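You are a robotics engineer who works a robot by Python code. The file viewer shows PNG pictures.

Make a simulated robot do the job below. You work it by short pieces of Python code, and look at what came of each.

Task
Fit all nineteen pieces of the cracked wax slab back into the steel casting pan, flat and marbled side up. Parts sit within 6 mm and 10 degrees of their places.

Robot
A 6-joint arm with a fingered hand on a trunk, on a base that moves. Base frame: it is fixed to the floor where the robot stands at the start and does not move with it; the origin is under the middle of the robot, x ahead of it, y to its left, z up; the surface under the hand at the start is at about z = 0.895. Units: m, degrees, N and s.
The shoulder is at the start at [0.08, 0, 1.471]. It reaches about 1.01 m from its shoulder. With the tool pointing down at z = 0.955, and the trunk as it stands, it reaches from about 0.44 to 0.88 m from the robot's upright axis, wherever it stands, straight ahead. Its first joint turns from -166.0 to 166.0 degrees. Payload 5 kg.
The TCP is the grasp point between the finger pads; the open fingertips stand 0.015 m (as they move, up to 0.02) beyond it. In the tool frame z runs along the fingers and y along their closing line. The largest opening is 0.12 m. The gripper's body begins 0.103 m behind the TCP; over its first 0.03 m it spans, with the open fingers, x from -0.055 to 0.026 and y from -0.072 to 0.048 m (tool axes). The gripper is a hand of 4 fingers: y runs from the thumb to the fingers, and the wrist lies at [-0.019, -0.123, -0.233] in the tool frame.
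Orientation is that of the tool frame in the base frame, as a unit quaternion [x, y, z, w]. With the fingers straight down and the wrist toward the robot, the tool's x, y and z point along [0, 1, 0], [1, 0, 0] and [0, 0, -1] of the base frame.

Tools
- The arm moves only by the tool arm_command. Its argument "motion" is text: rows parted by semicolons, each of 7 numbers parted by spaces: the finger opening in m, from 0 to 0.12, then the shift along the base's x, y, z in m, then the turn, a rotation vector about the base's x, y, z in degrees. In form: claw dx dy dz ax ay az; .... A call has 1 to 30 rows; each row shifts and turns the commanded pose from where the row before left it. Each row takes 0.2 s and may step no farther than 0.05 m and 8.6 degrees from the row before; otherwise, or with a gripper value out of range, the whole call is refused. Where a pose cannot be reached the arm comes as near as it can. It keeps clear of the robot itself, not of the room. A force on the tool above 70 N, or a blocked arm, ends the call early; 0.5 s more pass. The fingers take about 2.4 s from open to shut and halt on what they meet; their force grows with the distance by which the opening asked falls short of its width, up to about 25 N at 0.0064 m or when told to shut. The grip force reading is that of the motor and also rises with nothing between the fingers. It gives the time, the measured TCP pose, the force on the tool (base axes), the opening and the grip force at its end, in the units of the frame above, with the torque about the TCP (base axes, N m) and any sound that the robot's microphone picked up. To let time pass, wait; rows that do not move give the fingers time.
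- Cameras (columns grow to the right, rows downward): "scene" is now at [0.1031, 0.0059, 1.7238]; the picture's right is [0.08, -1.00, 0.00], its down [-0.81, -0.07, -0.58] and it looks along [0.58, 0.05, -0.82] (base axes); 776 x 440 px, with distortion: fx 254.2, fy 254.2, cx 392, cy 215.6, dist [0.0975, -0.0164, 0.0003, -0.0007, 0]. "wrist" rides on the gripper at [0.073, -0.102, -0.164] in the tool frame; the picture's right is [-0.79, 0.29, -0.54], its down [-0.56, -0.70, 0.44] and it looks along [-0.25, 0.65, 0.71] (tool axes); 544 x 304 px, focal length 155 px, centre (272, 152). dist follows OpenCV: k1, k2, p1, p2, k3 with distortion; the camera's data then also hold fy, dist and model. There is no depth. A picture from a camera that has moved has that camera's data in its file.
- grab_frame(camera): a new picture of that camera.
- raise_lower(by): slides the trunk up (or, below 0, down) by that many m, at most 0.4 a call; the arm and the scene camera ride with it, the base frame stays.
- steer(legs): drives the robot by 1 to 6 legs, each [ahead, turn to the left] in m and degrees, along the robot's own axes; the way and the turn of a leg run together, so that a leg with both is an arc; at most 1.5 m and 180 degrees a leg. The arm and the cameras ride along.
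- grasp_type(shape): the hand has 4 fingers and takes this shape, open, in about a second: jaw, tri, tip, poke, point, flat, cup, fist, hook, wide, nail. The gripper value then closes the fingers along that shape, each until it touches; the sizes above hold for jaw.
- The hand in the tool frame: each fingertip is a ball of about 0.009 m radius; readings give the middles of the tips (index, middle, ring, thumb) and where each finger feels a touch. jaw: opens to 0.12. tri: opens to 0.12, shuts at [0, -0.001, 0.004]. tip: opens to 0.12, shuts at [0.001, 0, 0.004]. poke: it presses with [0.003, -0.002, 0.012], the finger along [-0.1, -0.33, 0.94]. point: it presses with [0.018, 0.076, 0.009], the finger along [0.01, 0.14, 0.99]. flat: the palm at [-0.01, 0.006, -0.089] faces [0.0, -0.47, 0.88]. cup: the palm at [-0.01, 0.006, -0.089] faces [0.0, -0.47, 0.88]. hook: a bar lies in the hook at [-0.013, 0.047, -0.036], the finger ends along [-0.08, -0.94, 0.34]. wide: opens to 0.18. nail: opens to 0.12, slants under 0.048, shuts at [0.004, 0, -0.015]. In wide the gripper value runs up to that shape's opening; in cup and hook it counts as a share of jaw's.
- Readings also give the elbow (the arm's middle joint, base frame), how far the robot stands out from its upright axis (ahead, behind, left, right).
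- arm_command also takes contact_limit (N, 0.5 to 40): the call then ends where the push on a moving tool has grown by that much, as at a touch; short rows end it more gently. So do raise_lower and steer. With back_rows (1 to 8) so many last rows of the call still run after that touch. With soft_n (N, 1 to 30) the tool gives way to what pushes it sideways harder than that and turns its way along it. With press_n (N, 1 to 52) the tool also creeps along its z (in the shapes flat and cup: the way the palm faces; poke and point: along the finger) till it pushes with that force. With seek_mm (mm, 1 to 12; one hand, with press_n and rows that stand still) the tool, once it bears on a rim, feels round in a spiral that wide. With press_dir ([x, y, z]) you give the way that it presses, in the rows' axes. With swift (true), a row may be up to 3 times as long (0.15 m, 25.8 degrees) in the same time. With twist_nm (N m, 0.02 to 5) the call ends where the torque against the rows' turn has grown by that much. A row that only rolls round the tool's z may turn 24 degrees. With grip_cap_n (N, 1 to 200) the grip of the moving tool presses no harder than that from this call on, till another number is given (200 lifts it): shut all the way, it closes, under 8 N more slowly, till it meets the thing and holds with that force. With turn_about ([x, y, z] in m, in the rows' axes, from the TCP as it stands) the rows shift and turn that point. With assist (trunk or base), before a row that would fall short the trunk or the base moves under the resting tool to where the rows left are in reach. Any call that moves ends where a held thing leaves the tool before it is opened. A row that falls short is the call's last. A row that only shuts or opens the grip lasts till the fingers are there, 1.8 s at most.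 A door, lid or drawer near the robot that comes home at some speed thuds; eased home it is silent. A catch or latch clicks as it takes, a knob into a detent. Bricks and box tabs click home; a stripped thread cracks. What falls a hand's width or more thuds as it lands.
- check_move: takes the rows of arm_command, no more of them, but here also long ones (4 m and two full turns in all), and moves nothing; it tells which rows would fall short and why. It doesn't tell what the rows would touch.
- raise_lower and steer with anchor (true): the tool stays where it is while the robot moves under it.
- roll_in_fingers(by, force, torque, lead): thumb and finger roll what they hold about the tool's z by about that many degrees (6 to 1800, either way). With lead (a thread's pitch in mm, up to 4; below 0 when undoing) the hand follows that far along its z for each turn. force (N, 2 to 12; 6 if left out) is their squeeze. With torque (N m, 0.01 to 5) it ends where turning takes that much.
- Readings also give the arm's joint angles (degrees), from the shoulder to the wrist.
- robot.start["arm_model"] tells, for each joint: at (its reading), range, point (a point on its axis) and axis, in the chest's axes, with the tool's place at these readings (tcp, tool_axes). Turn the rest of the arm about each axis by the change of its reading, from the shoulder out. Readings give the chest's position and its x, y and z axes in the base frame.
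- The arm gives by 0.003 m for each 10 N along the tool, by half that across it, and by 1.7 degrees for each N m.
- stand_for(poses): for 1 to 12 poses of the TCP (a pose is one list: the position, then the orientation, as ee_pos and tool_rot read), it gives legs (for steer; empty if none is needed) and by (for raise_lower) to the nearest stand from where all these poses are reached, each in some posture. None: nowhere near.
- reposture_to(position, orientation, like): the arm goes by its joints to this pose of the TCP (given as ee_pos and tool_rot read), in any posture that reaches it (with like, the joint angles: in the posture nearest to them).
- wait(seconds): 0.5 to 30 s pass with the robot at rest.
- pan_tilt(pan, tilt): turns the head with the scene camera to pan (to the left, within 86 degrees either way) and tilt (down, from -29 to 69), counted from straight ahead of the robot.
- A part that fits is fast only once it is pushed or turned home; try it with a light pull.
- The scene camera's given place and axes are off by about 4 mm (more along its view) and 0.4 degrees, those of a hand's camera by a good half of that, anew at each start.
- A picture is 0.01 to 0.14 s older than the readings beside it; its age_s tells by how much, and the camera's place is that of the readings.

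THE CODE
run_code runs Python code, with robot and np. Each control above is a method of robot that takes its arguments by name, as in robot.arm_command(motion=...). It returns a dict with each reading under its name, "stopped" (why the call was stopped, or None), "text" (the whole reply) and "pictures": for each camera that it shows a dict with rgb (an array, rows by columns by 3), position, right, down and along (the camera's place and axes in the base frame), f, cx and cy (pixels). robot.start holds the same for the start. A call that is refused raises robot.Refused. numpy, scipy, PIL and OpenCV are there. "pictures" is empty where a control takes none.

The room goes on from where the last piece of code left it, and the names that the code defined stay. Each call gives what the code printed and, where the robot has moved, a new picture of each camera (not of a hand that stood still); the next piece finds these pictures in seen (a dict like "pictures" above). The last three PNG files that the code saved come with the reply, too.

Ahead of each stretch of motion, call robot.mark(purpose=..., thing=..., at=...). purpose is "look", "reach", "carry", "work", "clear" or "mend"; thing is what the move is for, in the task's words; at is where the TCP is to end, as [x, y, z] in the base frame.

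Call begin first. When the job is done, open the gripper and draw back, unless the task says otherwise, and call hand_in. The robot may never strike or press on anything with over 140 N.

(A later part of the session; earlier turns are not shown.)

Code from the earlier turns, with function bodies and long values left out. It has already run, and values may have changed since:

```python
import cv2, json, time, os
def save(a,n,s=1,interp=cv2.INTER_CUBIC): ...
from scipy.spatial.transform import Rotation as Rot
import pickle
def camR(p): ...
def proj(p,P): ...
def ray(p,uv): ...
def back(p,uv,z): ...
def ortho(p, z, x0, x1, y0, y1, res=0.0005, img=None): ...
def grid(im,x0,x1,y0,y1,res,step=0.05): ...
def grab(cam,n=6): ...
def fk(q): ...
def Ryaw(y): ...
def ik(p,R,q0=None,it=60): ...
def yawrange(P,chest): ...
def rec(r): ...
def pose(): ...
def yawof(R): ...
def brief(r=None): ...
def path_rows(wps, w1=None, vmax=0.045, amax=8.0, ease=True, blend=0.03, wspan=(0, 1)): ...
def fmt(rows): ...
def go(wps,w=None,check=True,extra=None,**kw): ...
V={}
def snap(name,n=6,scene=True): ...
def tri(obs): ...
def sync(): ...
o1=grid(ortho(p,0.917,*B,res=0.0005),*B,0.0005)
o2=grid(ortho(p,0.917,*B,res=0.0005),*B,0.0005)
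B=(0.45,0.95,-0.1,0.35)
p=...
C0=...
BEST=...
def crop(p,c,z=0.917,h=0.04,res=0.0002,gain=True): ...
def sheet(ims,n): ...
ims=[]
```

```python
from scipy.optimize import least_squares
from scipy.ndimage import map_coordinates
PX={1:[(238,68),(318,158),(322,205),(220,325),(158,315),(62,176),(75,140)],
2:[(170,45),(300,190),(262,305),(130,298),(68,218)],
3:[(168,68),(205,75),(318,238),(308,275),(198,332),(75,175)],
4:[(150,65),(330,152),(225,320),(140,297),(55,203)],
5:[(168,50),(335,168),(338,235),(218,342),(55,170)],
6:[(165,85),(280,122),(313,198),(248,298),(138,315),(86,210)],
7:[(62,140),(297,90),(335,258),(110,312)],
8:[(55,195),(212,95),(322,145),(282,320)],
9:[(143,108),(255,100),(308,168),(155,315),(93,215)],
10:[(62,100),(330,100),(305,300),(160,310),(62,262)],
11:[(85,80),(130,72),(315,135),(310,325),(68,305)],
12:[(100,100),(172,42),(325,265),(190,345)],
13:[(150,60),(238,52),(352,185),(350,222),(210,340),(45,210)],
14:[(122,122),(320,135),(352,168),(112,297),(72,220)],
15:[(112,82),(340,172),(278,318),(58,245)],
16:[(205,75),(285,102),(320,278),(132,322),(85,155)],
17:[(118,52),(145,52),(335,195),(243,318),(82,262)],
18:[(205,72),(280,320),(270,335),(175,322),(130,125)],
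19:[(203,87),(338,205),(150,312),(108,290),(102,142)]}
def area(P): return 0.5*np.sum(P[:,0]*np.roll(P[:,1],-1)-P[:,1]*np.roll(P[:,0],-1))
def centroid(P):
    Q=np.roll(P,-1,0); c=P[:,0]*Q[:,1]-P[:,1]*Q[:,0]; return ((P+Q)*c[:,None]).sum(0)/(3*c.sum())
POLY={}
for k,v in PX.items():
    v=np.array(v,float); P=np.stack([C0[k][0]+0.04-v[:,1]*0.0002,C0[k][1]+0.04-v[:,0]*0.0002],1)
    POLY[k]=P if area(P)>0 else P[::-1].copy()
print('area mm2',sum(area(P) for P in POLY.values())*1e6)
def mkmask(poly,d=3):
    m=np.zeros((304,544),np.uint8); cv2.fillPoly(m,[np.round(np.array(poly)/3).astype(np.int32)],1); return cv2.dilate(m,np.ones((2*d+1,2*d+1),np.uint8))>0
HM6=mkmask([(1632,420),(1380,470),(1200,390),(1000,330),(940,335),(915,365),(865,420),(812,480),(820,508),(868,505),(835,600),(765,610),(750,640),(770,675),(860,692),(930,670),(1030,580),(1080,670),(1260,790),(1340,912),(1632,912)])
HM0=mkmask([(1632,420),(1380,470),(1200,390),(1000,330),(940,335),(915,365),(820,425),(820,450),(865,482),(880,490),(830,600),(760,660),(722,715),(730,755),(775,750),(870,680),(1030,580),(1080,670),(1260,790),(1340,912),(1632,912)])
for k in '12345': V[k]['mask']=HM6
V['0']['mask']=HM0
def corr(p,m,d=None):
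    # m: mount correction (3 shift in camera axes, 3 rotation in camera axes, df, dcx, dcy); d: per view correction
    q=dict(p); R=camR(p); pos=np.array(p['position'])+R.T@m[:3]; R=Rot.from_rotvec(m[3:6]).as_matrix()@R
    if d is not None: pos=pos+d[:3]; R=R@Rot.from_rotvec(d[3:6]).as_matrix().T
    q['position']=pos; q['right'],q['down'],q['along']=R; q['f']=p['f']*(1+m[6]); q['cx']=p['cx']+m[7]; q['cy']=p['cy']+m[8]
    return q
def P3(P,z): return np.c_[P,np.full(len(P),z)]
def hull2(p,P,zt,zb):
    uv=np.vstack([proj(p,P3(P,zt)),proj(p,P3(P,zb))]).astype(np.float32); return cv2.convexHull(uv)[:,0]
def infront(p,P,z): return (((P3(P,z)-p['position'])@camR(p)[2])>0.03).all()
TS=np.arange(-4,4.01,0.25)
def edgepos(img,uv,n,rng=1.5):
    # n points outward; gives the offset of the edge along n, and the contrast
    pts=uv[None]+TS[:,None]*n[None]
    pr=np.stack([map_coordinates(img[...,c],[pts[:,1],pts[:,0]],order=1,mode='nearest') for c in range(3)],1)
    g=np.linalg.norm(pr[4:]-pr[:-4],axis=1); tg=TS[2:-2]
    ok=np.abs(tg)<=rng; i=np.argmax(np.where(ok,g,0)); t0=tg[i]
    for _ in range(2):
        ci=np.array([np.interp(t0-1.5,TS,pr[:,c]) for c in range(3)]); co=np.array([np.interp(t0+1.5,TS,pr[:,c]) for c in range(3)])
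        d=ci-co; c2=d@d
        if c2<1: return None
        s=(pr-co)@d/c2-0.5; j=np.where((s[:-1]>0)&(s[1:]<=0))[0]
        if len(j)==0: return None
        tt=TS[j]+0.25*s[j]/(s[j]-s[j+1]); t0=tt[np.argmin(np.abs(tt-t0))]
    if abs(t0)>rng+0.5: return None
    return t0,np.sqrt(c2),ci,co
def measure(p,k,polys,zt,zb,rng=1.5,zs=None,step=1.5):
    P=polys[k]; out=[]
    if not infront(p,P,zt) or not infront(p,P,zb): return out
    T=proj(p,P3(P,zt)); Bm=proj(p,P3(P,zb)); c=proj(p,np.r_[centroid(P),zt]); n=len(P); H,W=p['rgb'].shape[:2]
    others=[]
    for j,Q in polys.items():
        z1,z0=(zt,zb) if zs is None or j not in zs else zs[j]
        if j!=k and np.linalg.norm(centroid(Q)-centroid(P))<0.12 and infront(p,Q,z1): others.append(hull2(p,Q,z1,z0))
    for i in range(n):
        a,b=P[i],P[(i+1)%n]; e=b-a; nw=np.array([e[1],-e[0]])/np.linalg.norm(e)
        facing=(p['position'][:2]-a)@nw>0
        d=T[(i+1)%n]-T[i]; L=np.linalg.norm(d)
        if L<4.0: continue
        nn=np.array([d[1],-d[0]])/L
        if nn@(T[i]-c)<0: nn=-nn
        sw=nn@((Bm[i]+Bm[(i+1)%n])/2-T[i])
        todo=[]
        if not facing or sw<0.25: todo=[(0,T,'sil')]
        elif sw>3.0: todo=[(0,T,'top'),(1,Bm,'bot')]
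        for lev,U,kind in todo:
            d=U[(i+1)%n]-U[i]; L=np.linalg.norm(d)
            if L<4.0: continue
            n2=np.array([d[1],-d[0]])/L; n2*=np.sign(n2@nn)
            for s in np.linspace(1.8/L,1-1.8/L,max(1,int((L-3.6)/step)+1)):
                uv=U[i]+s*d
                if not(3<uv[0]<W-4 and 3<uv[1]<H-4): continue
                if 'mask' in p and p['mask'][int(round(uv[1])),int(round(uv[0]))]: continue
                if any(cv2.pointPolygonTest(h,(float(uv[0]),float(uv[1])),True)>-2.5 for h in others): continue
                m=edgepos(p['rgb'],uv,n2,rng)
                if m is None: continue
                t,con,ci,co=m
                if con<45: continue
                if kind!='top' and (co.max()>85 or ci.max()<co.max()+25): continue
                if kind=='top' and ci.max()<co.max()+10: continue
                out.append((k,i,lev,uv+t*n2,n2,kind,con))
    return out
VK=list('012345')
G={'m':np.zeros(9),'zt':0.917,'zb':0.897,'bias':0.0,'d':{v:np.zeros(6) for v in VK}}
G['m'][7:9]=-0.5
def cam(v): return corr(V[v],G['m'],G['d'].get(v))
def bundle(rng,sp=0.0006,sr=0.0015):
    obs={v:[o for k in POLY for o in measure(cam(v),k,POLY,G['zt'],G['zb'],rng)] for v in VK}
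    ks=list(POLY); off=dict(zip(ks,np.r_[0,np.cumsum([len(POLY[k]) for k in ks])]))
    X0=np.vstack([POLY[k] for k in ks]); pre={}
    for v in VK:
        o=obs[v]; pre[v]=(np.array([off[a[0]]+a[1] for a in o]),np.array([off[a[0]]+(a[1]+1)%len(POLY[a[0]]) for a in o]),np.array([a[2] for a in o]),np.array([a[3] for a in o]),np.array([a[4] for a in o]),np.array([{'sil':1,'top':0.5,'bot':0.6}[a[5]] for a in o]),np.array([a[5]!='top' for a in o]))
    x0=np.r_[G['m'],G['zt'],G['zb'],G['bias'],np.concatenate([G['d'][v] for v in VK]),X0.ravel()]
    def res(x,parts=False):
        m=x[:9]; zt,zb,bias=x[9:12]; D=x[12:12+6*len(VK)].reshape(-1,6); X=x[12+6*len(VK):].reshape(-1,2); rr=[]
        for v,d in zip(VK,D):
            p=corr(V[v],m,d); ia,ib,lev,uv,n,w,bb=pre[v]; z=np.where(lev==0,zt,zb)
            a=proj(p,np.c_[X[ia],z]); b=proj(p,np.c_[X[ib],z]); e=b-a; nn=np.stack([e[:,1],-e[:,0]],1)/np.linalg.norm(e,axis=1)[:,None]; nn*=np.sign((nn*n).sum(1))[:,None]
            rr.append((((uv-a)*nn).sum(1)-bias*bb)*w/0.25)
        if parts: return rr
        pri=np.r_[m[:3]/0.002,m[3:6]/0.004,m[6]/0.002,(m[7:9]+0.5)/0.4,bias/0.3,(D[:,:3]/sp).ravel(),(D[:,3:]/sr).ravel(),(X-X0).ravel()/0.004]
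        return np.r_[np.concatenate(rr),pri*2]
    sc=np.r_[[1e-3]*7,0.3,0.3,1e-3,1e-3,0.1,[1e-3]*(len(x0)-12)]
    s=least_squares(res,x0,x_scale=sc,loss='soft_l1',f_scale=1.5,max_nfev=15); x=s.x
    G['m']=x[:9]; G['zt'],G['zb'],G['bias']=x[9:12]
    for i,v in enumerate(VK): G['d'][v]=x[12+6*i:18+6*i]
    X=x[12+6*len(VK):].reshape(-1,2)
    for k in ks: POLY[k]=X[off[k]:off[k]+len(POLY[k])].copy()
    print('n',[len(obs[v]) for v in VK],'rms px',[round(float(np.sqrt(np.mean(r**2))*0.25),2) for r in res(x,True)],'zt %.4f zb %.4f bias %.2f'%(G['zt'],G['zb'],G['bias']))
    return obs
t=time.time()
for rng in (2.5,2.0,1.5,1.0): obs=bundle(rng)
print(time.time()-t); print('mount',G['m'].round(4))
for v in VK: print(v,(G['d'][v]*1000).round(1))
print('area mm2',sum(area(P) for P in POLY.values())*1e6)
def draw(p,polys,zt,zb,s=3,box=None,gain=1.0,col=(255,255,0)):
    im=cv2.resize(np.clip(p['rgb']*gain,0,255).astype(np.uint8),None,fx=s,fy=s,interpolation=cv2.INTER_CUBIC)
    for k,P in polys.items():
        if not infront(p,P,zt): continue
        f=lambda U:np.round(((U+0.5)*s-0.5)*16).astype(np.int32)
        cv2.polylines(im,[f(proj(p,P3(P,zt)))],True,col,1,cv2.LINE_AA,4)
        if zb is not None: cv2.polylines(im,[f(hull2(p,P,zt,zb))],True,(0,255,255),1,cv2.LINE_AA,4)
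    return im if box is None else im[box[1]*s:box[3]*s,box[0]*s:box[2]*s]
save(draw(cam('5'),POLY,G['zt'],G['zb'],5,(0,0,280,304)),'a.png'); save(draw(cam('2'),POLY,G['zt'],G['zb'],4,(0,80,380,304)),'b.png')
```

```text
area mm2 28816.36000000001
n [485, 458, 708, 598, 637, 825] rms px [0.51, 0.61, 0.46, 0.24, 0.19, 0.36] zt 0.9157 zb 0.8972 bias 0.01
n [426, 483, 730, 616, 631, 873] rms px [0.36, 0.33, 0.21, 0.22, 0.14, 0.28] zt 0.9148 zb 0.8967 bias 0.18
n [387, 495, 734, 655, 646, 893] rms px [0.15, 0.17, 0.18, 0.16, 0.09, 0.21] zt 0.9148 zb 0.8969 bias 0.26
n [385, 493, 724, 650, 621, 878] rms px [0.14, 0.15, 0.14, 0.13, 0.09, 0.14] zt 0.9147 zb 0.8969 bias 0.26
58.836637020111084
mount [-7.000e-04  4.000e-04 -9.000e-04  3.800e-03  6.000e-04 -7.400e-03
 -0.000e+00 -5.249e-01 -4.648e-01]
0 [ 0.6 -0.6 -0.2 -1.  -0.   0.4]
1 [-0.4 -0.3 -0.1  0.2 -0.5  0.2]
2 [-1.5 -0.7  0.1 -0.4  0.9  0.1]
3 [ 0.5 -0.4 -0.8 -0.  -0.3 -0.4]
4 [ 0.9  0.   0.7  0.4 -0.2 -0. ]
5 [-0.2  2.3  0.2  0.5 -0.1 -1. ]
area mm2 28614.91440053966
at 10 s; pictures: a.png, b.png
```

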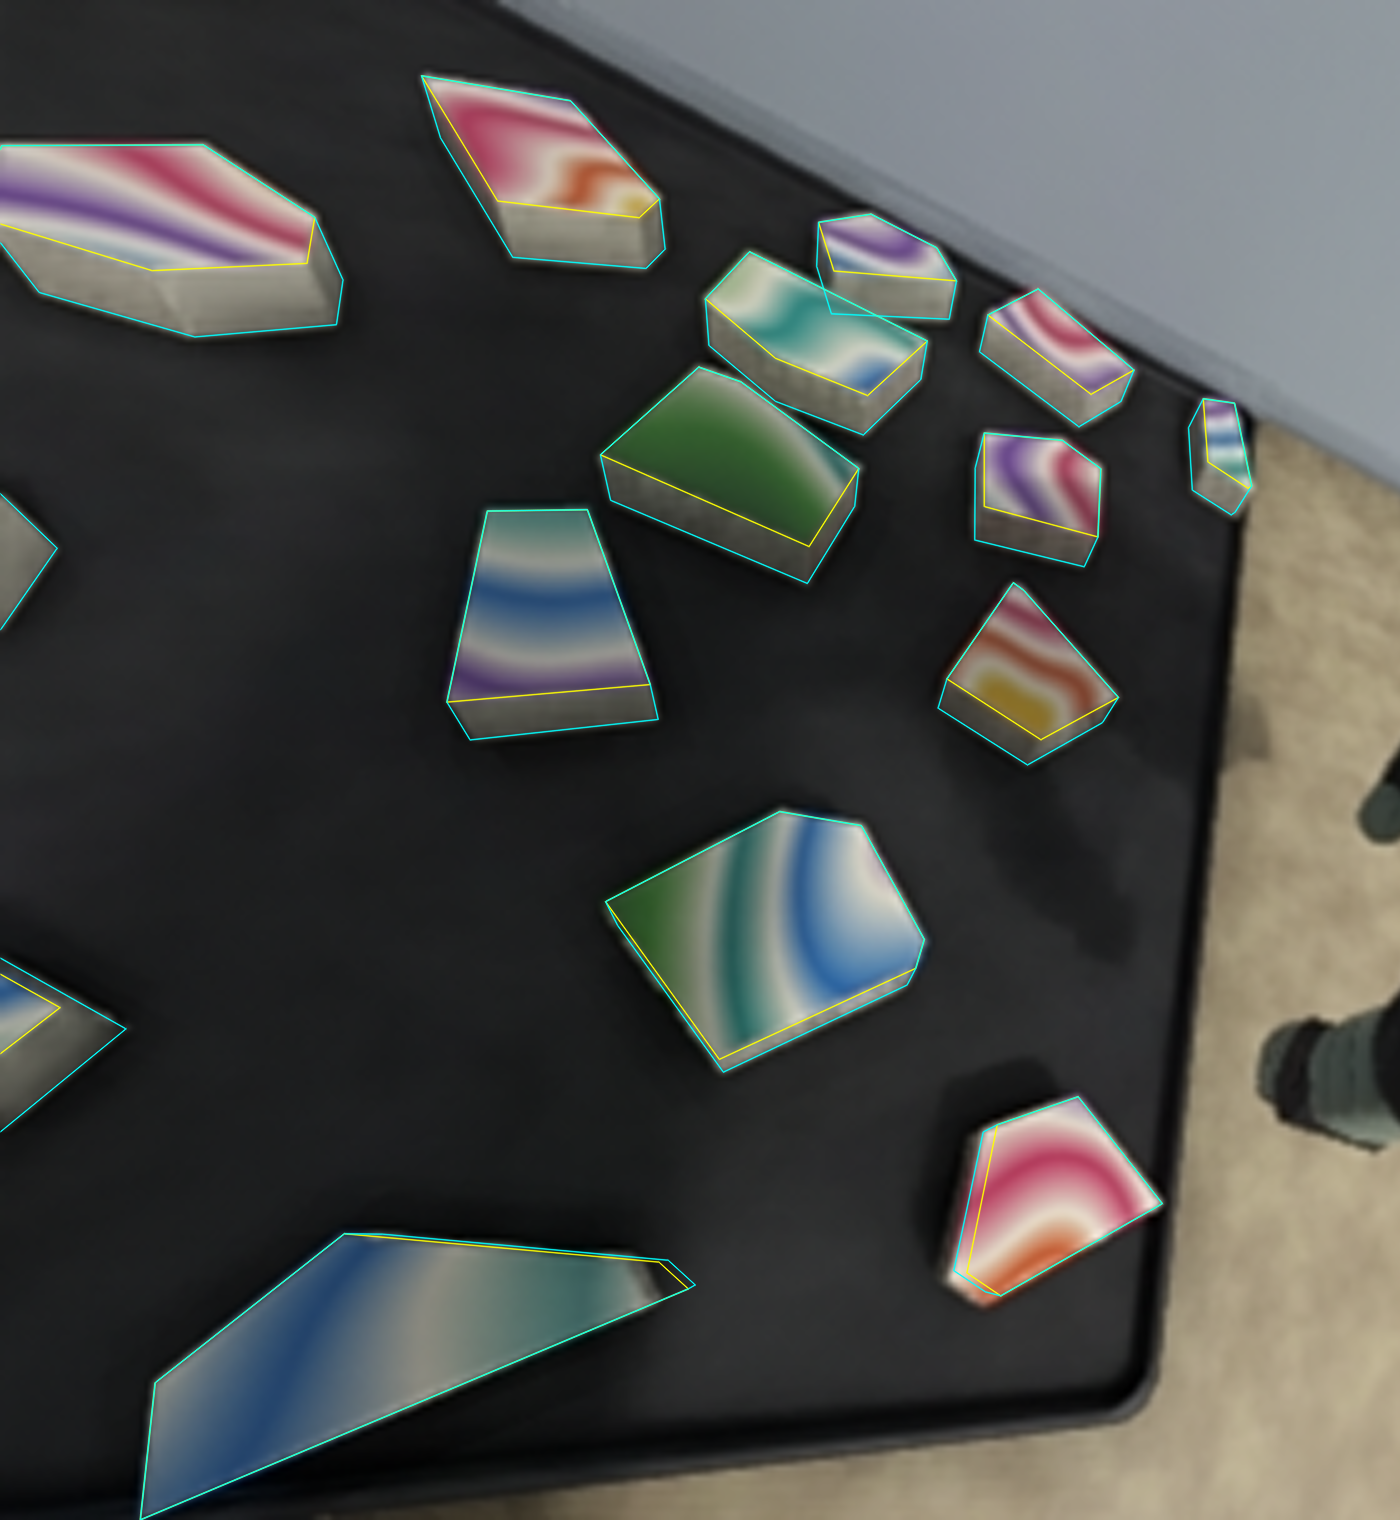

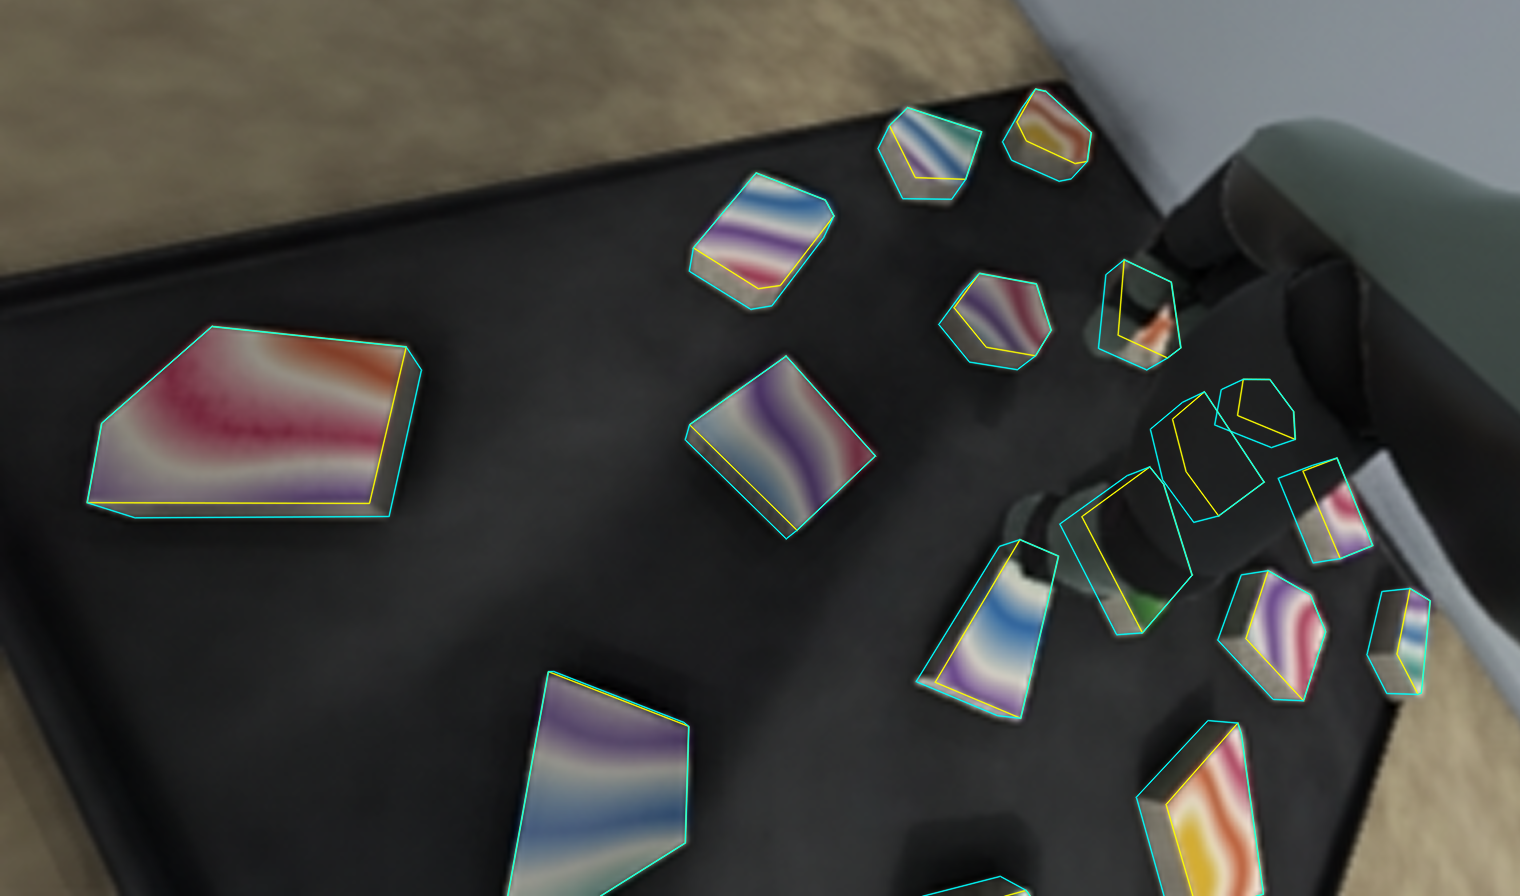

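```python
def frompx(k):
    v=np.array(PX[k],float); P=np.stack([C0[k][0]+0.04-v[:,1]*0.0002,C0[k][1]+0.04-v[:,0]*0.0002],1)
    P=P if area(P)>0 else P[::-1].copy()
    return back(cam(BEST[k]),proj(V[BEST[k]],P3(P,0.917)),G['zt'])[:,:2]
for k in POLY:
    cnt=[sum(1 for v in VK for o in obs[v] if o[0]==k and o[1]==i) for i in range(len(POLY[k]))]
    Q=frompx(k); print(k,cnt,(np.linalg.norm(Q-POLY[k],axis=1)*1000).round(1))
for k in (14,19): POLY[k]=frompx(k)
for rng in (1.2,1.0): obs=bundle(rng)
def pcrop(k,v):
    c=centroid(POLY[k]); o=crop(cam(v),c,G['zt'])
    U=np.stack([(c[1]+0.04-POLY[k][:,1])/0.0002,(c[0]+0.04-POLY[k][:,0])/0.0002],1)
    cv2.polylines(o,[np.round(U*16).astype(np.int32)],True,(255,255,0),1,cv2.LINE_AA,4)
    for i in range(len(U)):
        m=(U[i]+U[(i+1)%len(U)])/2; m=m+(m-200)/np.linalg.norm(m-200)*18
        cv2.putText(o,'%d:%.0f'%(i,1000*np.linalg.norm(POLY[k][i]-POLY[k][(i+1)%len(U)])),(int(m[0])-18,int(m[1])+5),0,0.5,(0,255,255),1)
    cv2.putText(o,str(k),(5,25),0,0.8,(255,255,0),2); return o
ims=[pcrop(k,BEST[k]) for k in POLY]
save(sheet(ims[:8],4),'a.png'); save(sheet(ims[8:16],4),'b.png'); save(sheet(ims[16:],4),'c.png')
```

```text
1 [5, 24, 31, 77, 6, 23, 56] [0.6 0.3 0.6 0.6 1.2 1.1 0.8]
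2 [6, 35, 32, 57, 82] [0.6 4.  1.5 2.3 2. ]
3 [27, 26, 3, 19, 2, 27] [0.8 0.8 0.5 1.1 0.7 1.7]
4 [45, 16, 118, 61, 71] [0.6 0.5 0.7 0.3 0.3]
5 [72, 41, 9, 41, 39] [0.7 0.4 1.  0.9 0.7]
6 [15, 66, 53, 20, 40, 42] [0.2 0.4 1.1 0.6 0.7 0.5]
7 [70, 43, 49, 41] [0.6 0.4 1.1 0.8]
8 [58, 25, 14, 97] [0.3 1.7 1.7 1.1]
9 [34, 93, 18, 36, 26] [0.1 0.7 0.6 1.1 1.4]
10 [44, 19, 77, 100, 27] [0.8 3.6 0.5 1.2 1.8]
11 [48, 38, 96, 13, 53] [0.4 0.2 2.1 1.2 1.1]
12 [32, 70, 28, 79] [0.9 0.6 1.8 0.7]
13 [39, 24, 4, 41, 17, 37] [0.3 2.6 0.4 0.8 1.1 1. ]
14 [27, 82, 0, 22, 41] [0.3 0.3 4.1 3.9 0.4]
15 [77, 9, 45, 23] [0.8 0.8 1.  0.8]
16 [39, 84, 41, 18, 37] [0.2 0.3 0.8 0.5 0.9]
17 [82, 37, 72, 1, 76] [0.9 1.8 1.  1.1 1.7]
18 [53, 28, 0, 23, 8] [0.9 1.1 0.2 0.6 0.6]
19 [0, 0, 23, 16, 10] [3.3 3.7 3.7 0.6 0.8]
n [386, 494, 730, 652, 622, 890] rms px [0.15, 0.17, 0.15, 0.14, 0.09, 0.15] zt 0.9146 zb 0.8968 bias 0.25
n [385, 492, 726, 652, 622, 881] rms px [0.14, 0.15, 0.14, 0.13, 0.09, 0.14] zt 0.9145 zb 0.8967 bias 0.25
at 10 s; pictures: a.png, b.png, c.png
```

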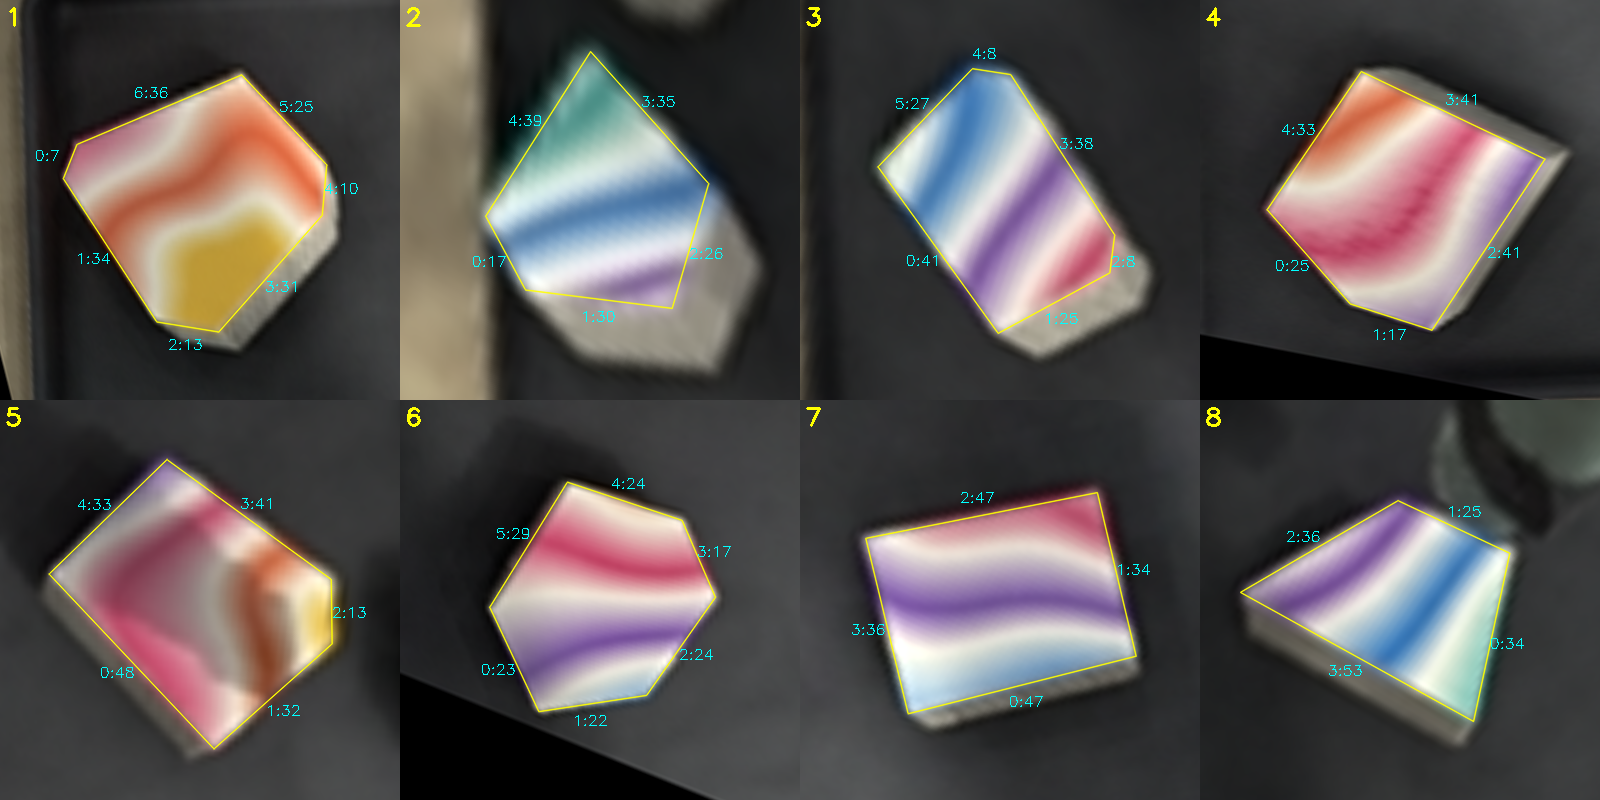

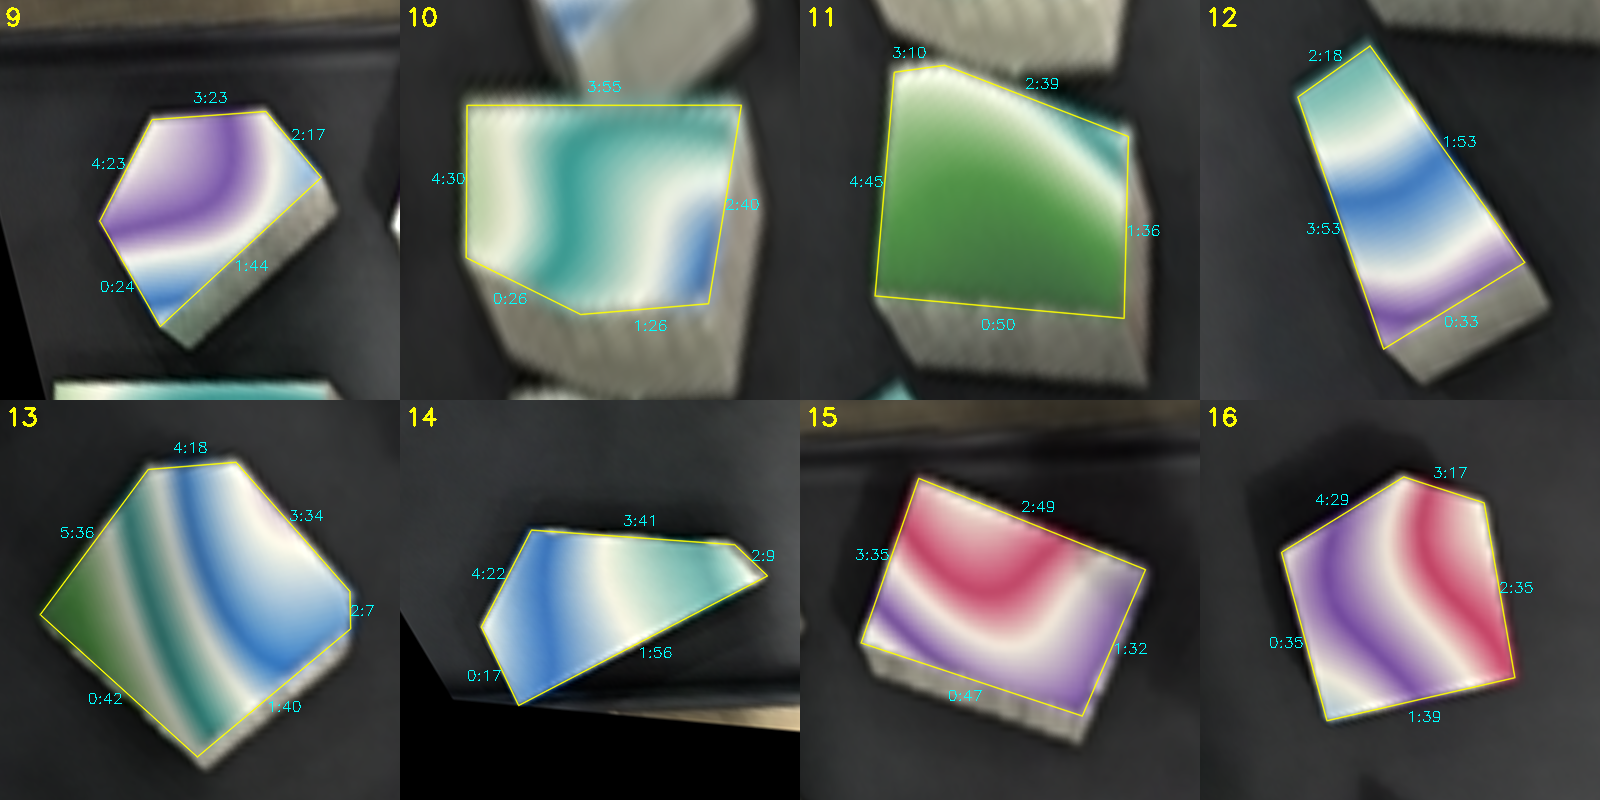

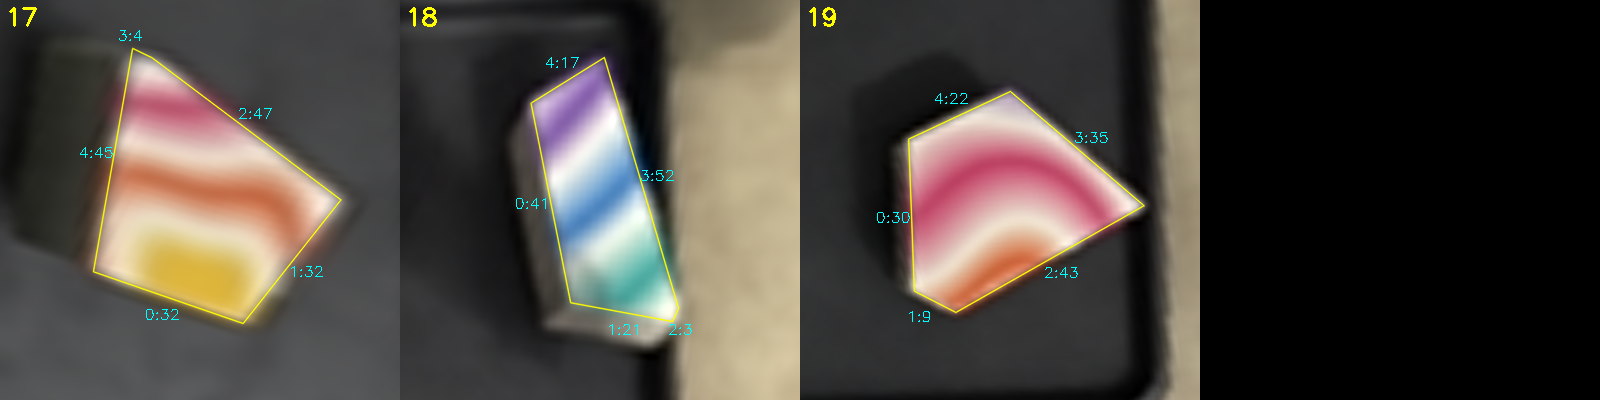

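```python
def sample(k,pts,v=None):
    p=cam(v or BEST[k]); uv=proj(p,P3(pts,G['zt']))
    return np.stack([map_coordinates(p['rgb'][...,c],[uv[:,1],uv[:,0]],order=1,mode='nearest') for c in range(3)],1)
def chroma(c): return c/(c.sum(-1,keepdims=True)+1e-6)
E={}
for k,P in POLY.items():
    for i in range(len(P)):
        a,b=P[i],P[(i+1)%len(P)]; L=np.linalg.norm(b-a); e=(b-a)/L; n=np.array([e[1],-e[0]])
        s=np.linspace(0.08,0.92,20)[:,None]
        E[k,i]=(L,chroma(sample(k,a+s*(b-a)-n*0.0015)))
cands=[]
for a in E:
    for b in E:
        if a[0]<b[0]:
            dl=abs(E[a][0]-E[b][0])*1000
            if dl<4.5:
                dc=np.sqrt(((E[a][1]-E[b][1][::-1])**2).sum(1).mean())
                cands.append((dc/0.04+dl/1.5,a,b,dl,dc))
cands.sort()
for a in E:
    if E[a][0]>0.012:
        c=[x for x in cands if a in (x[1],x[2])][:3]
        print(a,'%.1f'%(E[a][0]*1000),[(x[2] if x[1]==a else x[1],round(float(x[3]),1),round(float(x[4]),3)) for x in c])
```

```text
(1, 1) 34.2 [((4, 4), 0.8, 0.067), ((5, 1), 2.6, 0.052), ((19, 3), 0.9, 0.105)]
(1, 2) 12.6 [((5, 2), 0.3, 0.036), ((19, 1), 3.2, 0.139), ((11, 3), 2.4, 0.172)]
(1, 3) 31.2 [((17, 0), 0.5, 0.023), ((5, 1), 0.4, 0.109), ((17, 1), 0.3, 0.124)]
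(1, 5) 24.8 [((4, 0), 0.3, 0.086), ((3, 1), 0.6, 0.08), ((6, 4), 0.6, 0.095)]
(1, 6) 35.8 [((19, 3), 0.6, 0.053), ((16, 2), 0.3, 0.065), ((8, 2), 0.7, 0.075)]
(2, 0) 16.8 [((13, 4), 0.9, 0.036), ((14, 0), 0.6, 0.052), ((9, 2), 0.5, 0.061)]
(2, 1) 29.6 [((16, 4), 0.8, 0.063), ((10, 4), 0.9, 0.071), ((5, 4), 3.3, 0.02)]
(2, 2) 26.0 [((10, 1), 0.3, 0.073), ((3, 5), 1.2, 0.05), ((8, 1), 1.3, 0.067)]
(2, 3) 35.4 [((8, 0), 1.0, 0.054), ((16, 0), 0.5, 0.091), ((13, 3), 1.0, 0.081)]
(2, 4) 39.0 [((11, 2), 0.4, 0.085), ((13, 1), 0.9, 0.082), ((10, 2), 1.2, 0.087)]
(3, 0) 41.0 [((18, 0), 0.4, 0.037), ((4, 2), 0.1, 0.083), ((10, 2), 0.8, 0.097)]
(3, 1) 25.4 [((4, 0), 0.3, 0.078), ((1, 5), 0.6, 0.08), ((6, 4), 1.2, 0.079)]
(3, 3) 38.3 [((16, 1), 0.3, 0.031), ((8, 2), 1.8, 0.053), ((11, 2), 1.2, 0.079)]
(3, 5) 27.2 [((2, 2), 1.2, 0.05), ((10, 1), 1.6, 0.068), ((10, 0), 1.6, 0.076)]
(4, 0) 25.1 [((3, 1), 0.3, 0.078), ((1, 5), 0.3, 0.086), ((6, 4), 0.9, 0.123)]
(4, 1) 17.2 [((18, 4), 0.1, 0.047), ((9, 2), 0.0, 0.049), ((2, 0), 0.4, 0.077)]
(4, 2) 41.0 [((3, 0), 0.1, 0.083), ((18, 0), 0.3, 0.077), ((10, 2), 0.7, 0.086)]
(4, 3) 40.7 [((5, 3), 0.0, 0.052), ((18, 0), 0.0, 0.175), ((3, 0), 0.3, 0.173)]
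(4, 4) 33.4 [((1, 1), 0.8, 0.067), ((5, 1), 1.8, 0.061), ((17, 0), 1.8, 0.088)]
(5, 0) 48.1 [((7, 2), 0.8, 0.068), ((15, 2), 0.8, 0.095), ((17, 2), 0.8, 0.108)]
(5, 1) 31.6 [((17, 1), 0.1, 0.069), ((19, 0), 1.2, 0.072), ((4, 4), 1.8, 0.061)]
(5, 2) 12.9 [((1, 2), 0.3, 0.036), ((19, 1), 3.6, 0.079), ((1, 4), 2.8, 0.122)]
(5, 3) 40.7 [((4, 3), 0.0, 0.052), ((4, 2), 0.3, 0.13), ((18, 0), 0.0, 0.157)]
(5, 4) 32.9 [((12, 0), 0.3, 0.07), ((13, 3), 1.6, 0.037), ((16, 0), 2.0, 0.043)]
(6, 0) 23.1 [((9, 3), 0.2, 0.013), ((9, 4), 0.3, 0.067), ((19, 4), 0.6, 0.072)]
(6, 1) 21.8 [((19, 4), 0.7, 0.048), ((9, 4), 1.0, 0.051), ((14, 4), 0.0, 0.08)]
(6, 2) 24.0 [((9, 3), 1.1, 0.036), ((9, 4), 1.2, 0.061), ((19, 4), 1.5, 0.066)]
(6, 3) 16.8 [((16, 3), 0.1, 0.023), ((4, 1), 0.4, 0.107), ((18, 4), 0.5, 0.128)]
(6, 4) 24.2 [((19, 4), 1.7, 0.02), ((9, 4), 1.4, 0.052), ((10, 1), 1.5, 0.066)]
(6, 5) 29.4 [((19, 0), 1.0, 0.038), ((2, 1), 0.1, 0.106), ((5, 1), 2.2, 0.071)]
(7, 0) 47.0 [((15, 0), 0.4, 0.082), ((17, 2), 0.2, 0.145), ((9, 1), 3.1, 0.073)]
(7, 1) 33.6 [((15, 3), 1.2, 0.057), ((5, 4), 0.8, 0.093), ((12, 0), 0.5, 0.102)]
(7, 2) 47.2 [((17, 2), 0.0, 0.06), ((5, 0), 0.8, 0.068), ((15, 2), 1.7, 0.083)]
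(7, 3) 36.1 [((8, 2), 0.4, 0.059), ((19, 3), 0.9, 0.075), ((16, 0), 1.2, 0.069)]
(8, 0) 34.4 [((13, 3), 0.0, 0.067), ((2, 3), 1.0, 0.054), ((16, 0), 0.5, 0.072)]
(8, 1) 24.7 [((9, 0), 0.4, 0.048), ((10, 0), 0.9, 0.077), ((2, 2), 1.3, 0.067)]
(8, 2) 36.5 [((7, 3), 0.4, 0.059), ((16, 0), 1.6, 0.04), ((19, 3), 1.3, 0.048)]
(8, 3) 53.3 [((12, 3), 0.0, 0.036), ((12, 1), 0.1, 0.073), ((18, 3), 1.0, 0.088)]
(9, 0) 24.3 [((8, 1), 0.4, 0.048), ((6, 2), 0.4, 0.118), ((14, 4), 2.5, 0.072)]
(9, 1) 43.9 [((14, 3), 3.1, 0.064), ((7, 0), 3.1, 0.073), ((4, 2), 2.9, 0.08)]
(9, 2) 17.2 [((4, 1), 0.0, 0.049), ((14, 0), 0.2, 0.049), ((2, 0), 0.5, 0.061)]
(9, 3) 22.8 [((6, 0), 0.2, 0.013), ((6, 2), 1.1, 0.036), ((19, 4), 0.4, 0.086)]
(9, 4) 22.8 [((19, 4), 0.3, 0.034), ((6, 0), 0.3, 0.067), ((6, 1), 1.0, 0.051)]
(10, 0) 25.6 [((8, 1), 0.9, 0.077), ((2, 2), 0.4, 0.108), ((3, 5), 1.6, 0.076)]
(10, 1) 25.7 [((2, 2), 0.3, 0.073), ((6, 4), 1.5, 0.066), ((3, 5), 1.6, 0.068)]
(10, 2) 40.2 [((13, 1), 0.3, 0.037), ((14, 3), 0.5, 0.07), ((18, 0), 0.5, 0.083)]
(10, 3) 54.9 [((12, 1), 1.6, 0.075), ((8, 3), 1.6, 0.083), ((12, 3), 1.6, 0.098)]
(10, 4) 30.5 [((2, 1), 0.9, 0.071), ((17, 1), 1.1, 0.087), ((5, 4), 2.4, 0.065)]
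(11, 0) 50.0 [((15, 2), 1.2, 0.156), ((18, 3), 2.3, 0.134), ((7, 0), 3.0, 0.134)]
(11, 1) 36.4 [((13, 5), 0.2, 0.051), ((2, 3), 1.0, 0.091), ((8, 2), 0.1, 0.122)]
(11, 2) 39.4 [((2, 4), 0.4, 0.085), ((13, 1), 0.5, 0.085), ((3, 3), 1.2, 0.079)]
(11, 4) 44.9 [((13, 0), 2.5, 0.033), ((9, 1), 1.0, 0.147), ((17, 4), 0.5, 0.17)]
(12, 0) 33.1 [((15, 1), 1.2, 0.024), ((5, 4), 0.3, 0.07), ((7, 1), 0.5, 0.102)]
(12, 1) 53.2 [((8, 3), 0.1, 0.073), ((18, 3), 0.9, 0.058), ((10, 3), 1.6, 0.075)]
(12, 2) 17.7 [((14, 0), 0.3, 0.065), ((13, 4), 0.1, 0.081), ((2, 0), 0.9, 0.066)]
(12, 3) 53.2 [((8, 3), 0.0, 0.036), ((18, 3), 0.9, 0.089), ((10, 3), 1.6, 0.098)]
(13, 0) 42.4 [((11, 4), 2.5, 0.033), ((9, 1), 1.5, 0.152), ((14, 3), 1.6, 0.158)]
(13, 1) 39.9 [((10, 2), 0.3, 0.037), ((11, 2), 0.5, 0.085), ((2, 4), 0.9, 0.082)]
(13, 3) 34.4 [((16, 0), 0.4, 0.03), ((19, 3), 0.7, 0.031), ((8, 0), 0.0, 0.067)]
(13, 4) 17.6 [((2, 0), 0.9, 0.036), ((12, 2), 0.1, 0.081), ((14, 0), 0.3, 0.081)]
(13, 5) 36.2 [((11, 1), 0.2, 0.051), ((2, 3), 0.8, 0.11), ((8, 0), 1.8, 0.097)]
(14, 0) 17.4 [((9, 2), 0.2, 0.049), ((2, 0), 0.6, 0.052), ((12, 2), 0.3, 0.065)]
(14, 1) 56.1 [((10, 3), 1.3, 0.109), ((12, 3), 2.9, 0.12), ((8, 3), 2.8, 0.126)]
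(14, 3) 40.8 [((10, 2), 0.5, 0.07), ((18, 0), 0.1, 0.091), ((13, 1), 0.9, 0.092)]
(14, 4) 21.8 [((6, 1), 0.0, 0.08), ((18, 1), 1.1, 0.098), ((9, 4), 1.0, 0.104)]
(15, 0) 46.6 [((7, 0), 0.4, 0.082), ((17, 2), 0.7, 0.098), ((7, 2), 0.6, 0.111)]
(15, 1) 31.9 [((12, 0), 1.2, 0.024), ((5, 4), 1.0, 0.086), ((2, 1), 2.3, 0.07)]
(15, 2) 48.9 [((17, 2), 1.6, 0.046), ((5, 0), 0.8, 0.095), ((7, 2), 1.7, 0.083)]
(15, 3) 34.8 [((7, 1), 1.2, 0.057), ((1, 6), 0.9, 0.077), ((16, 0), 0.0, 0.101)]
(16, 0) 34.9 [((13, 3), 0.4, 0.03), ((19, 3), 0.3, 0.042), ((8, 2), 1.6, 0.04)]
(16, 1) 38.6 [((3, 3), 0.3, 0.031), ((8, 2), 2.1, 0.066), ((2, 4), 0.5, 0.124)]
(16, 2) 35.5 [((1, 6), 0.3, 0.065), ((19, 3), 0.4, 0.115), ((7, 1), 1.9, 0.077)]
(16, 3) 16.9 [((6, 3), 0.1, 0.023), ((4, 1), 0.3, 0.104), ((18, 4), 0.4, 0.122)]
(16, 4) 28.7 [((2, 1), 0.8, 0.063), ((15, 1), 3.2, 0.053), ((6, 5), 0.7, 0.12)]
(17, 0) 31.7 [((1, 3), 0.5, 0.023), ((5, 1), 0.1, 0.108), ((4, 4), 1.8, 0.088)]
(17, 1) 31.5 [((5, 1), 0.1, 0.069), ((10, 4), 1.1, 0.087), ((19, 0), 1.1, 0.097)]
(17, 2) 47.3 [((7, 2), 0.0, 0.06), ((15, 2), 1.6, 0.046), ((15, 0), 0.7, 0.098)]
(17, 4) 45.4 [((7, 2), 1.9, 0.083), ((19, 2), 2.1, 0.091), ((15, 0), 1.2, 0.12)]
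(18, 0) 40.7 [((3, 0), 0.4, 0.037), ((4, 2), 0.3, 0.077), ((14, 3), 0.1, 0.091)]
(18, 1) 20.7 [((6, 1), 1.1, 0.064), ((14, 4), 1.1, 0.098), ((12, 2), 3.1, 0.05)]
(18, 3) 52.3 [((12, 1), 0.9, 0.058), ((12, 3), 0.9, 0.089), ((8, 3), 1.0, 0.088)]
(18, 4) 17.3 [((4, 1), 0.1, 0.047), ((9, 2), 0.1, 0.083), ((14, 0), 0.1, 0.085)]
(19, 0) 30.4 [((6, 5), 1.0, 0.038), ((5, 1), 1.2, 0.072), ((17, 1), 1.1, 0.097)]
(19, 2) 43.3 [((17, 4), 2.1, 0.091), ((4, 3), 2.5, 0.116), ((5, 3), 2.6, 0.127)]
(19, 3) 35.1 [((16, 0), 0.3, 0.042), ((13, 3), 0.7, 0.031), ((1, 6), 0.6, 0.053)]
(19, 4) 22.5 [((9, 4), 0.3, 0.034), ((6, 4), 1.7, 0.02), ((6, 1), 0.7, 0.048)]
at 10 s; pictures: none, as the robot has not moved
```

```python
M=[((1,1),(4,4)),((1,2),(5,2)),((1,3),(17,0)),((4,3),(5,3)),((5,1),(17,1)),((5,0),(7,2)),((17,2),(15,2)),((7,1),(15,3)),((15,1),(12,0)),((12,3),(8,3)),((8,1),(9,0)),((9,3),(6,0)),((9,4),(19,4)),((6,5),(19,0)),((6,3),(16,3)),((16,1),(3,3)),((3,0),(18,0)),((16,0),(13,3)),((13,5),(11,1)),((13,1),(10,2)),((2,0),(13,4)),((2,4),(11,2)),((2,1),(16,4)),((1,6),(16,2)),((4,0),(3,1)),((4,1),(18,4)),((19,2),(17,4)),((1,5),(6,4)),((3,5),(10,1)),((9,2),(14,0)),((14,4),(6,1)),((6,2),(2,2)),((19,3),(8,2))]
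CEN={k:centroid(P) for k,P in POLY.items()}; LOC={k:POLY[k]-CEN[k] for k in POLY}
def R2(a): return np.array([[np.cos(a),-np.sin(a)],[np.sin(a),np.cos(a)]])
def xf(T,P): return P@R2(T[2]).T+T[:2]
def edge(P,i): return P[i],P[(i+1)%len(P)]
T={1:np.zeros(3)}
for _ in range(10):
    for a,b in M:
        if b[0] in T and a[0] not in T: a,b=b,a
        if a[0] in T and b[0] not in T:
            p0,p1=edge(xf(T[a[0]],LOC[a[0]]),a[1]); q0,q1=edge(LOC[b[0]],b[1]); e=p1-p0; f=q0-q1
            ang=np.arctan2(e[1],e[0])-np.arctan2(f[1],f[0]); n=np.array([e[1],-e[0]])/np.linalg.norm(e)
            T[b[0]]=np.r_[(p0+p1)/2+n*0.002-R2(ang)@((q0+q1)/2),ang]
def render(T,B,res=0.00025,lab=True):
    x0,x1,y0,y1=B; xs=np.arange(x1,x0,-res); ys=np.arange(y1,y0,-res); X,Y=np.meshgrid(xs,ys,indexing='ij'); im=np.zeros(X.shape+(3,),np.float32)+30
    for k,t in T.items():
        Q=xf(t,LOC[k]); U=np.stack([(y1-Q[:,1])/res,(x1-Q[:,0])/res],1); m=np.zeros(X.shape,np.uint8); cv2.fillPoly(m,[np.round(U*16).astype(np.int32)],1,8,4); m=m>0
        if not m.any(): continue
        c=sample(k,(np.c_[X[m],Y[m]]-t[:2])@R2(t[2])+CEN[k]); im[m]=c*235/np.percentile(c.max(1),97)
    im=np.clip(im,0,255).astype(np.uint8).copy()
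    if lab:
        for k,t in T.items(): cv2.putText(im,str(k),(int((y1-t[1])/res)-12,int((x1-t[0])/res)+8),0,0.8,(0,0,0),2)
    return im
save(render(T,(-0.14,0.14,-0.14,0.14)),'a.png')
```

```text
at 10 s; pictures: a.png
```

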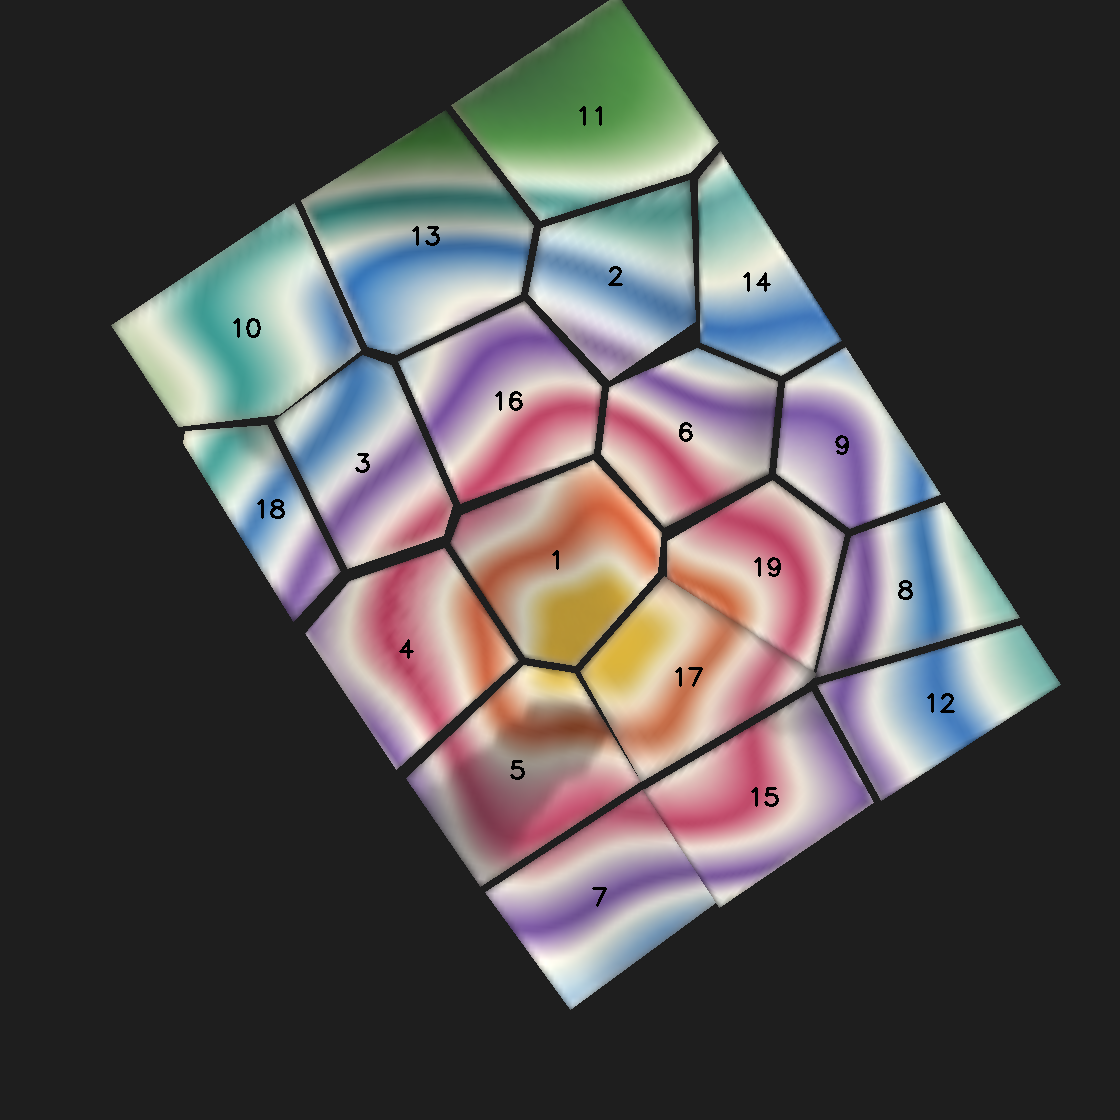

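```python
M+= [((1,0),(3,2)),((1,4),(19,1)),((3,4),(13,2)),((10,0),(18,1)),((2,3),(14,3)),((11,3),(14,2))]
used={a for m in M for a in m}
print('free edges',[(k,i,round(E[k,i][0]*1000)) for k,i in E if (k,i) not in used])
# slab frame: u along the long side (10 -> 7), v along the short side
p0,p1=edge(xf(T[4],LOC[4]),2); ang=np.arctan2(*(p1-p0)[::-1])
cen=np.mean([xf(T[k],LOC[k])[i] for k,i in ((10,4),(11,0),(12,2),(7,0))],0)
TT={k:np.r_[R2(-ang)@(T[k][:2]-cen),T[k][2]-ang] for k in T}
BORD={}
for k,i in E:
    if (k,i) not in used and E[k,i][0]>0.01:
        a,b=edge(xf(TT[k],LOC[k]),i); e=(b-a)/np.linalg.norm(b-a); BORD[k,i]=np.round([e[1],-e[0]])
print({k:v.tolist() for k,v in BORD.items()})
ks=list(POLY)
def fitlayout(gfix=None):
    def res(x):
        g,hu,hv=x[:3]; g=g if gfix is None else gfix; Q={k:xf(x[3+3*j:6+3*j],LOC[k]) for j,k in enumerate(ks)}; r=[]
        for a,b in M:
            p0,p1=edge(Q[a[0]],a[1]); q0,q1=edge(Q[b[0]],b[1]); L=np.linalg.norm(p1-p0); e=((p1-p0)+(q0-q1)); e/=np.linalg.norm(e); n=np.array([e[1],-e[0]]); w=min(1,L/0.02)
            r+=[w*((q1-p0)@n-g),w*((q0-p1)@n-g),0.15*w*((q0+q1-p0-p1)@e)/2]
        for (k,i),n in BORD.items():
            for p in edge(Q[k],i): r.append(p@n-(hu if n[0] else hv))
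        return np.array(r)*1000
    x0=np.r_[0.002,0.1,0.075,np.concatenate([TT[k] for k in ks])]
    s=least_squares(res,x0,loss='soft_l1',f_scale=0.25,x_scale=1e-3); return s,res
for g in (0,0.001,0.002,0.003,None):
    s,res=fitlayout(g); print(g,'cost %.2f'%s.cost,'g,U,V',(s.x[:3]*[1000,2000,2000]).round(2))
r=res(s.x); print([(M[i],r[3*i:3*i+2].round(1).tolist()) for i in range(len(M)) if np.abs(r[3*i:3*i+2]).max()>0.5])
TT={k:s.x[3+3*j:6+3*j] for j,k in enumerate(ks)}
save(render(TT,(-0.115,0.115,-0.09,0.09)),'a.png')
B=(0.62,0.87,-0.47,-0.17)
ims=[grid(ortho(V[v],0.905,*B,res=0.0004)*1.3,*B,0.0004) for v in ('S0','S5','0','4')]
save(sheet(ims,2),'b.png')
```

```text
free edges [(4, 2, 41), (5, 4, 33), (7, 0, 47), (7, 3, 36), (8, 0, 34), (9, 1, 44), (10, 3, 55), (10, 4, 30), (11, 0, 50), (11, 4, 45), (12, 1, 53), (12, 2, 18), (13, 0, 42), (14, 1, 56), (15, 0, 47), (17, 3, 4), (18, 2, 3), (18, 3, 52)]
{(4, 2): [0.0, -1.0], (5, 4): [0.0, -1.0], (7, 0): [1.0, 0.0], (7, 3): [0.0, -1.0], (8, 0): [0.0, 1.0], (9, 1): [0.0, 1.0], (10, 3): [-1.0, 0.0], (10, 4): [-0.0, -1.0], (11, 0): [-1.0, 0.0], (11, 4): [-0.0, 1.0], (12, 1): [1.0, -0.0], (12, 2): [0.0, 1.0], (13, 0): [-1.0, 0.0], (14, 1): [0.0, 1.0], (15, 0): [1.0, 0.0], (18, 3): [-0.0, -1.0]}
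0 cost 2.52 g,U,V [-649.9   196.05  146.92]
0.001 cost 2.41 g,U,V [-48.7  200.21 149.5 ]
0.002 cost 3.04 g,U,V [105.64 204.34 152.08]
0.003 cost 4.14 g,U,V [-170.26  208.41  154.63]
None cost 2.37 g,U,V [  0.65 198.73 148.58]
[(((4, 0), (3, 1)), [0.1, -0.6]), (((6, 2), (2, 2)), [3.4, -0.1]), (((11, 3), (14, 2)), [-0.1, -0.6])]
at 10 s; pictures: a.png, b.png
```

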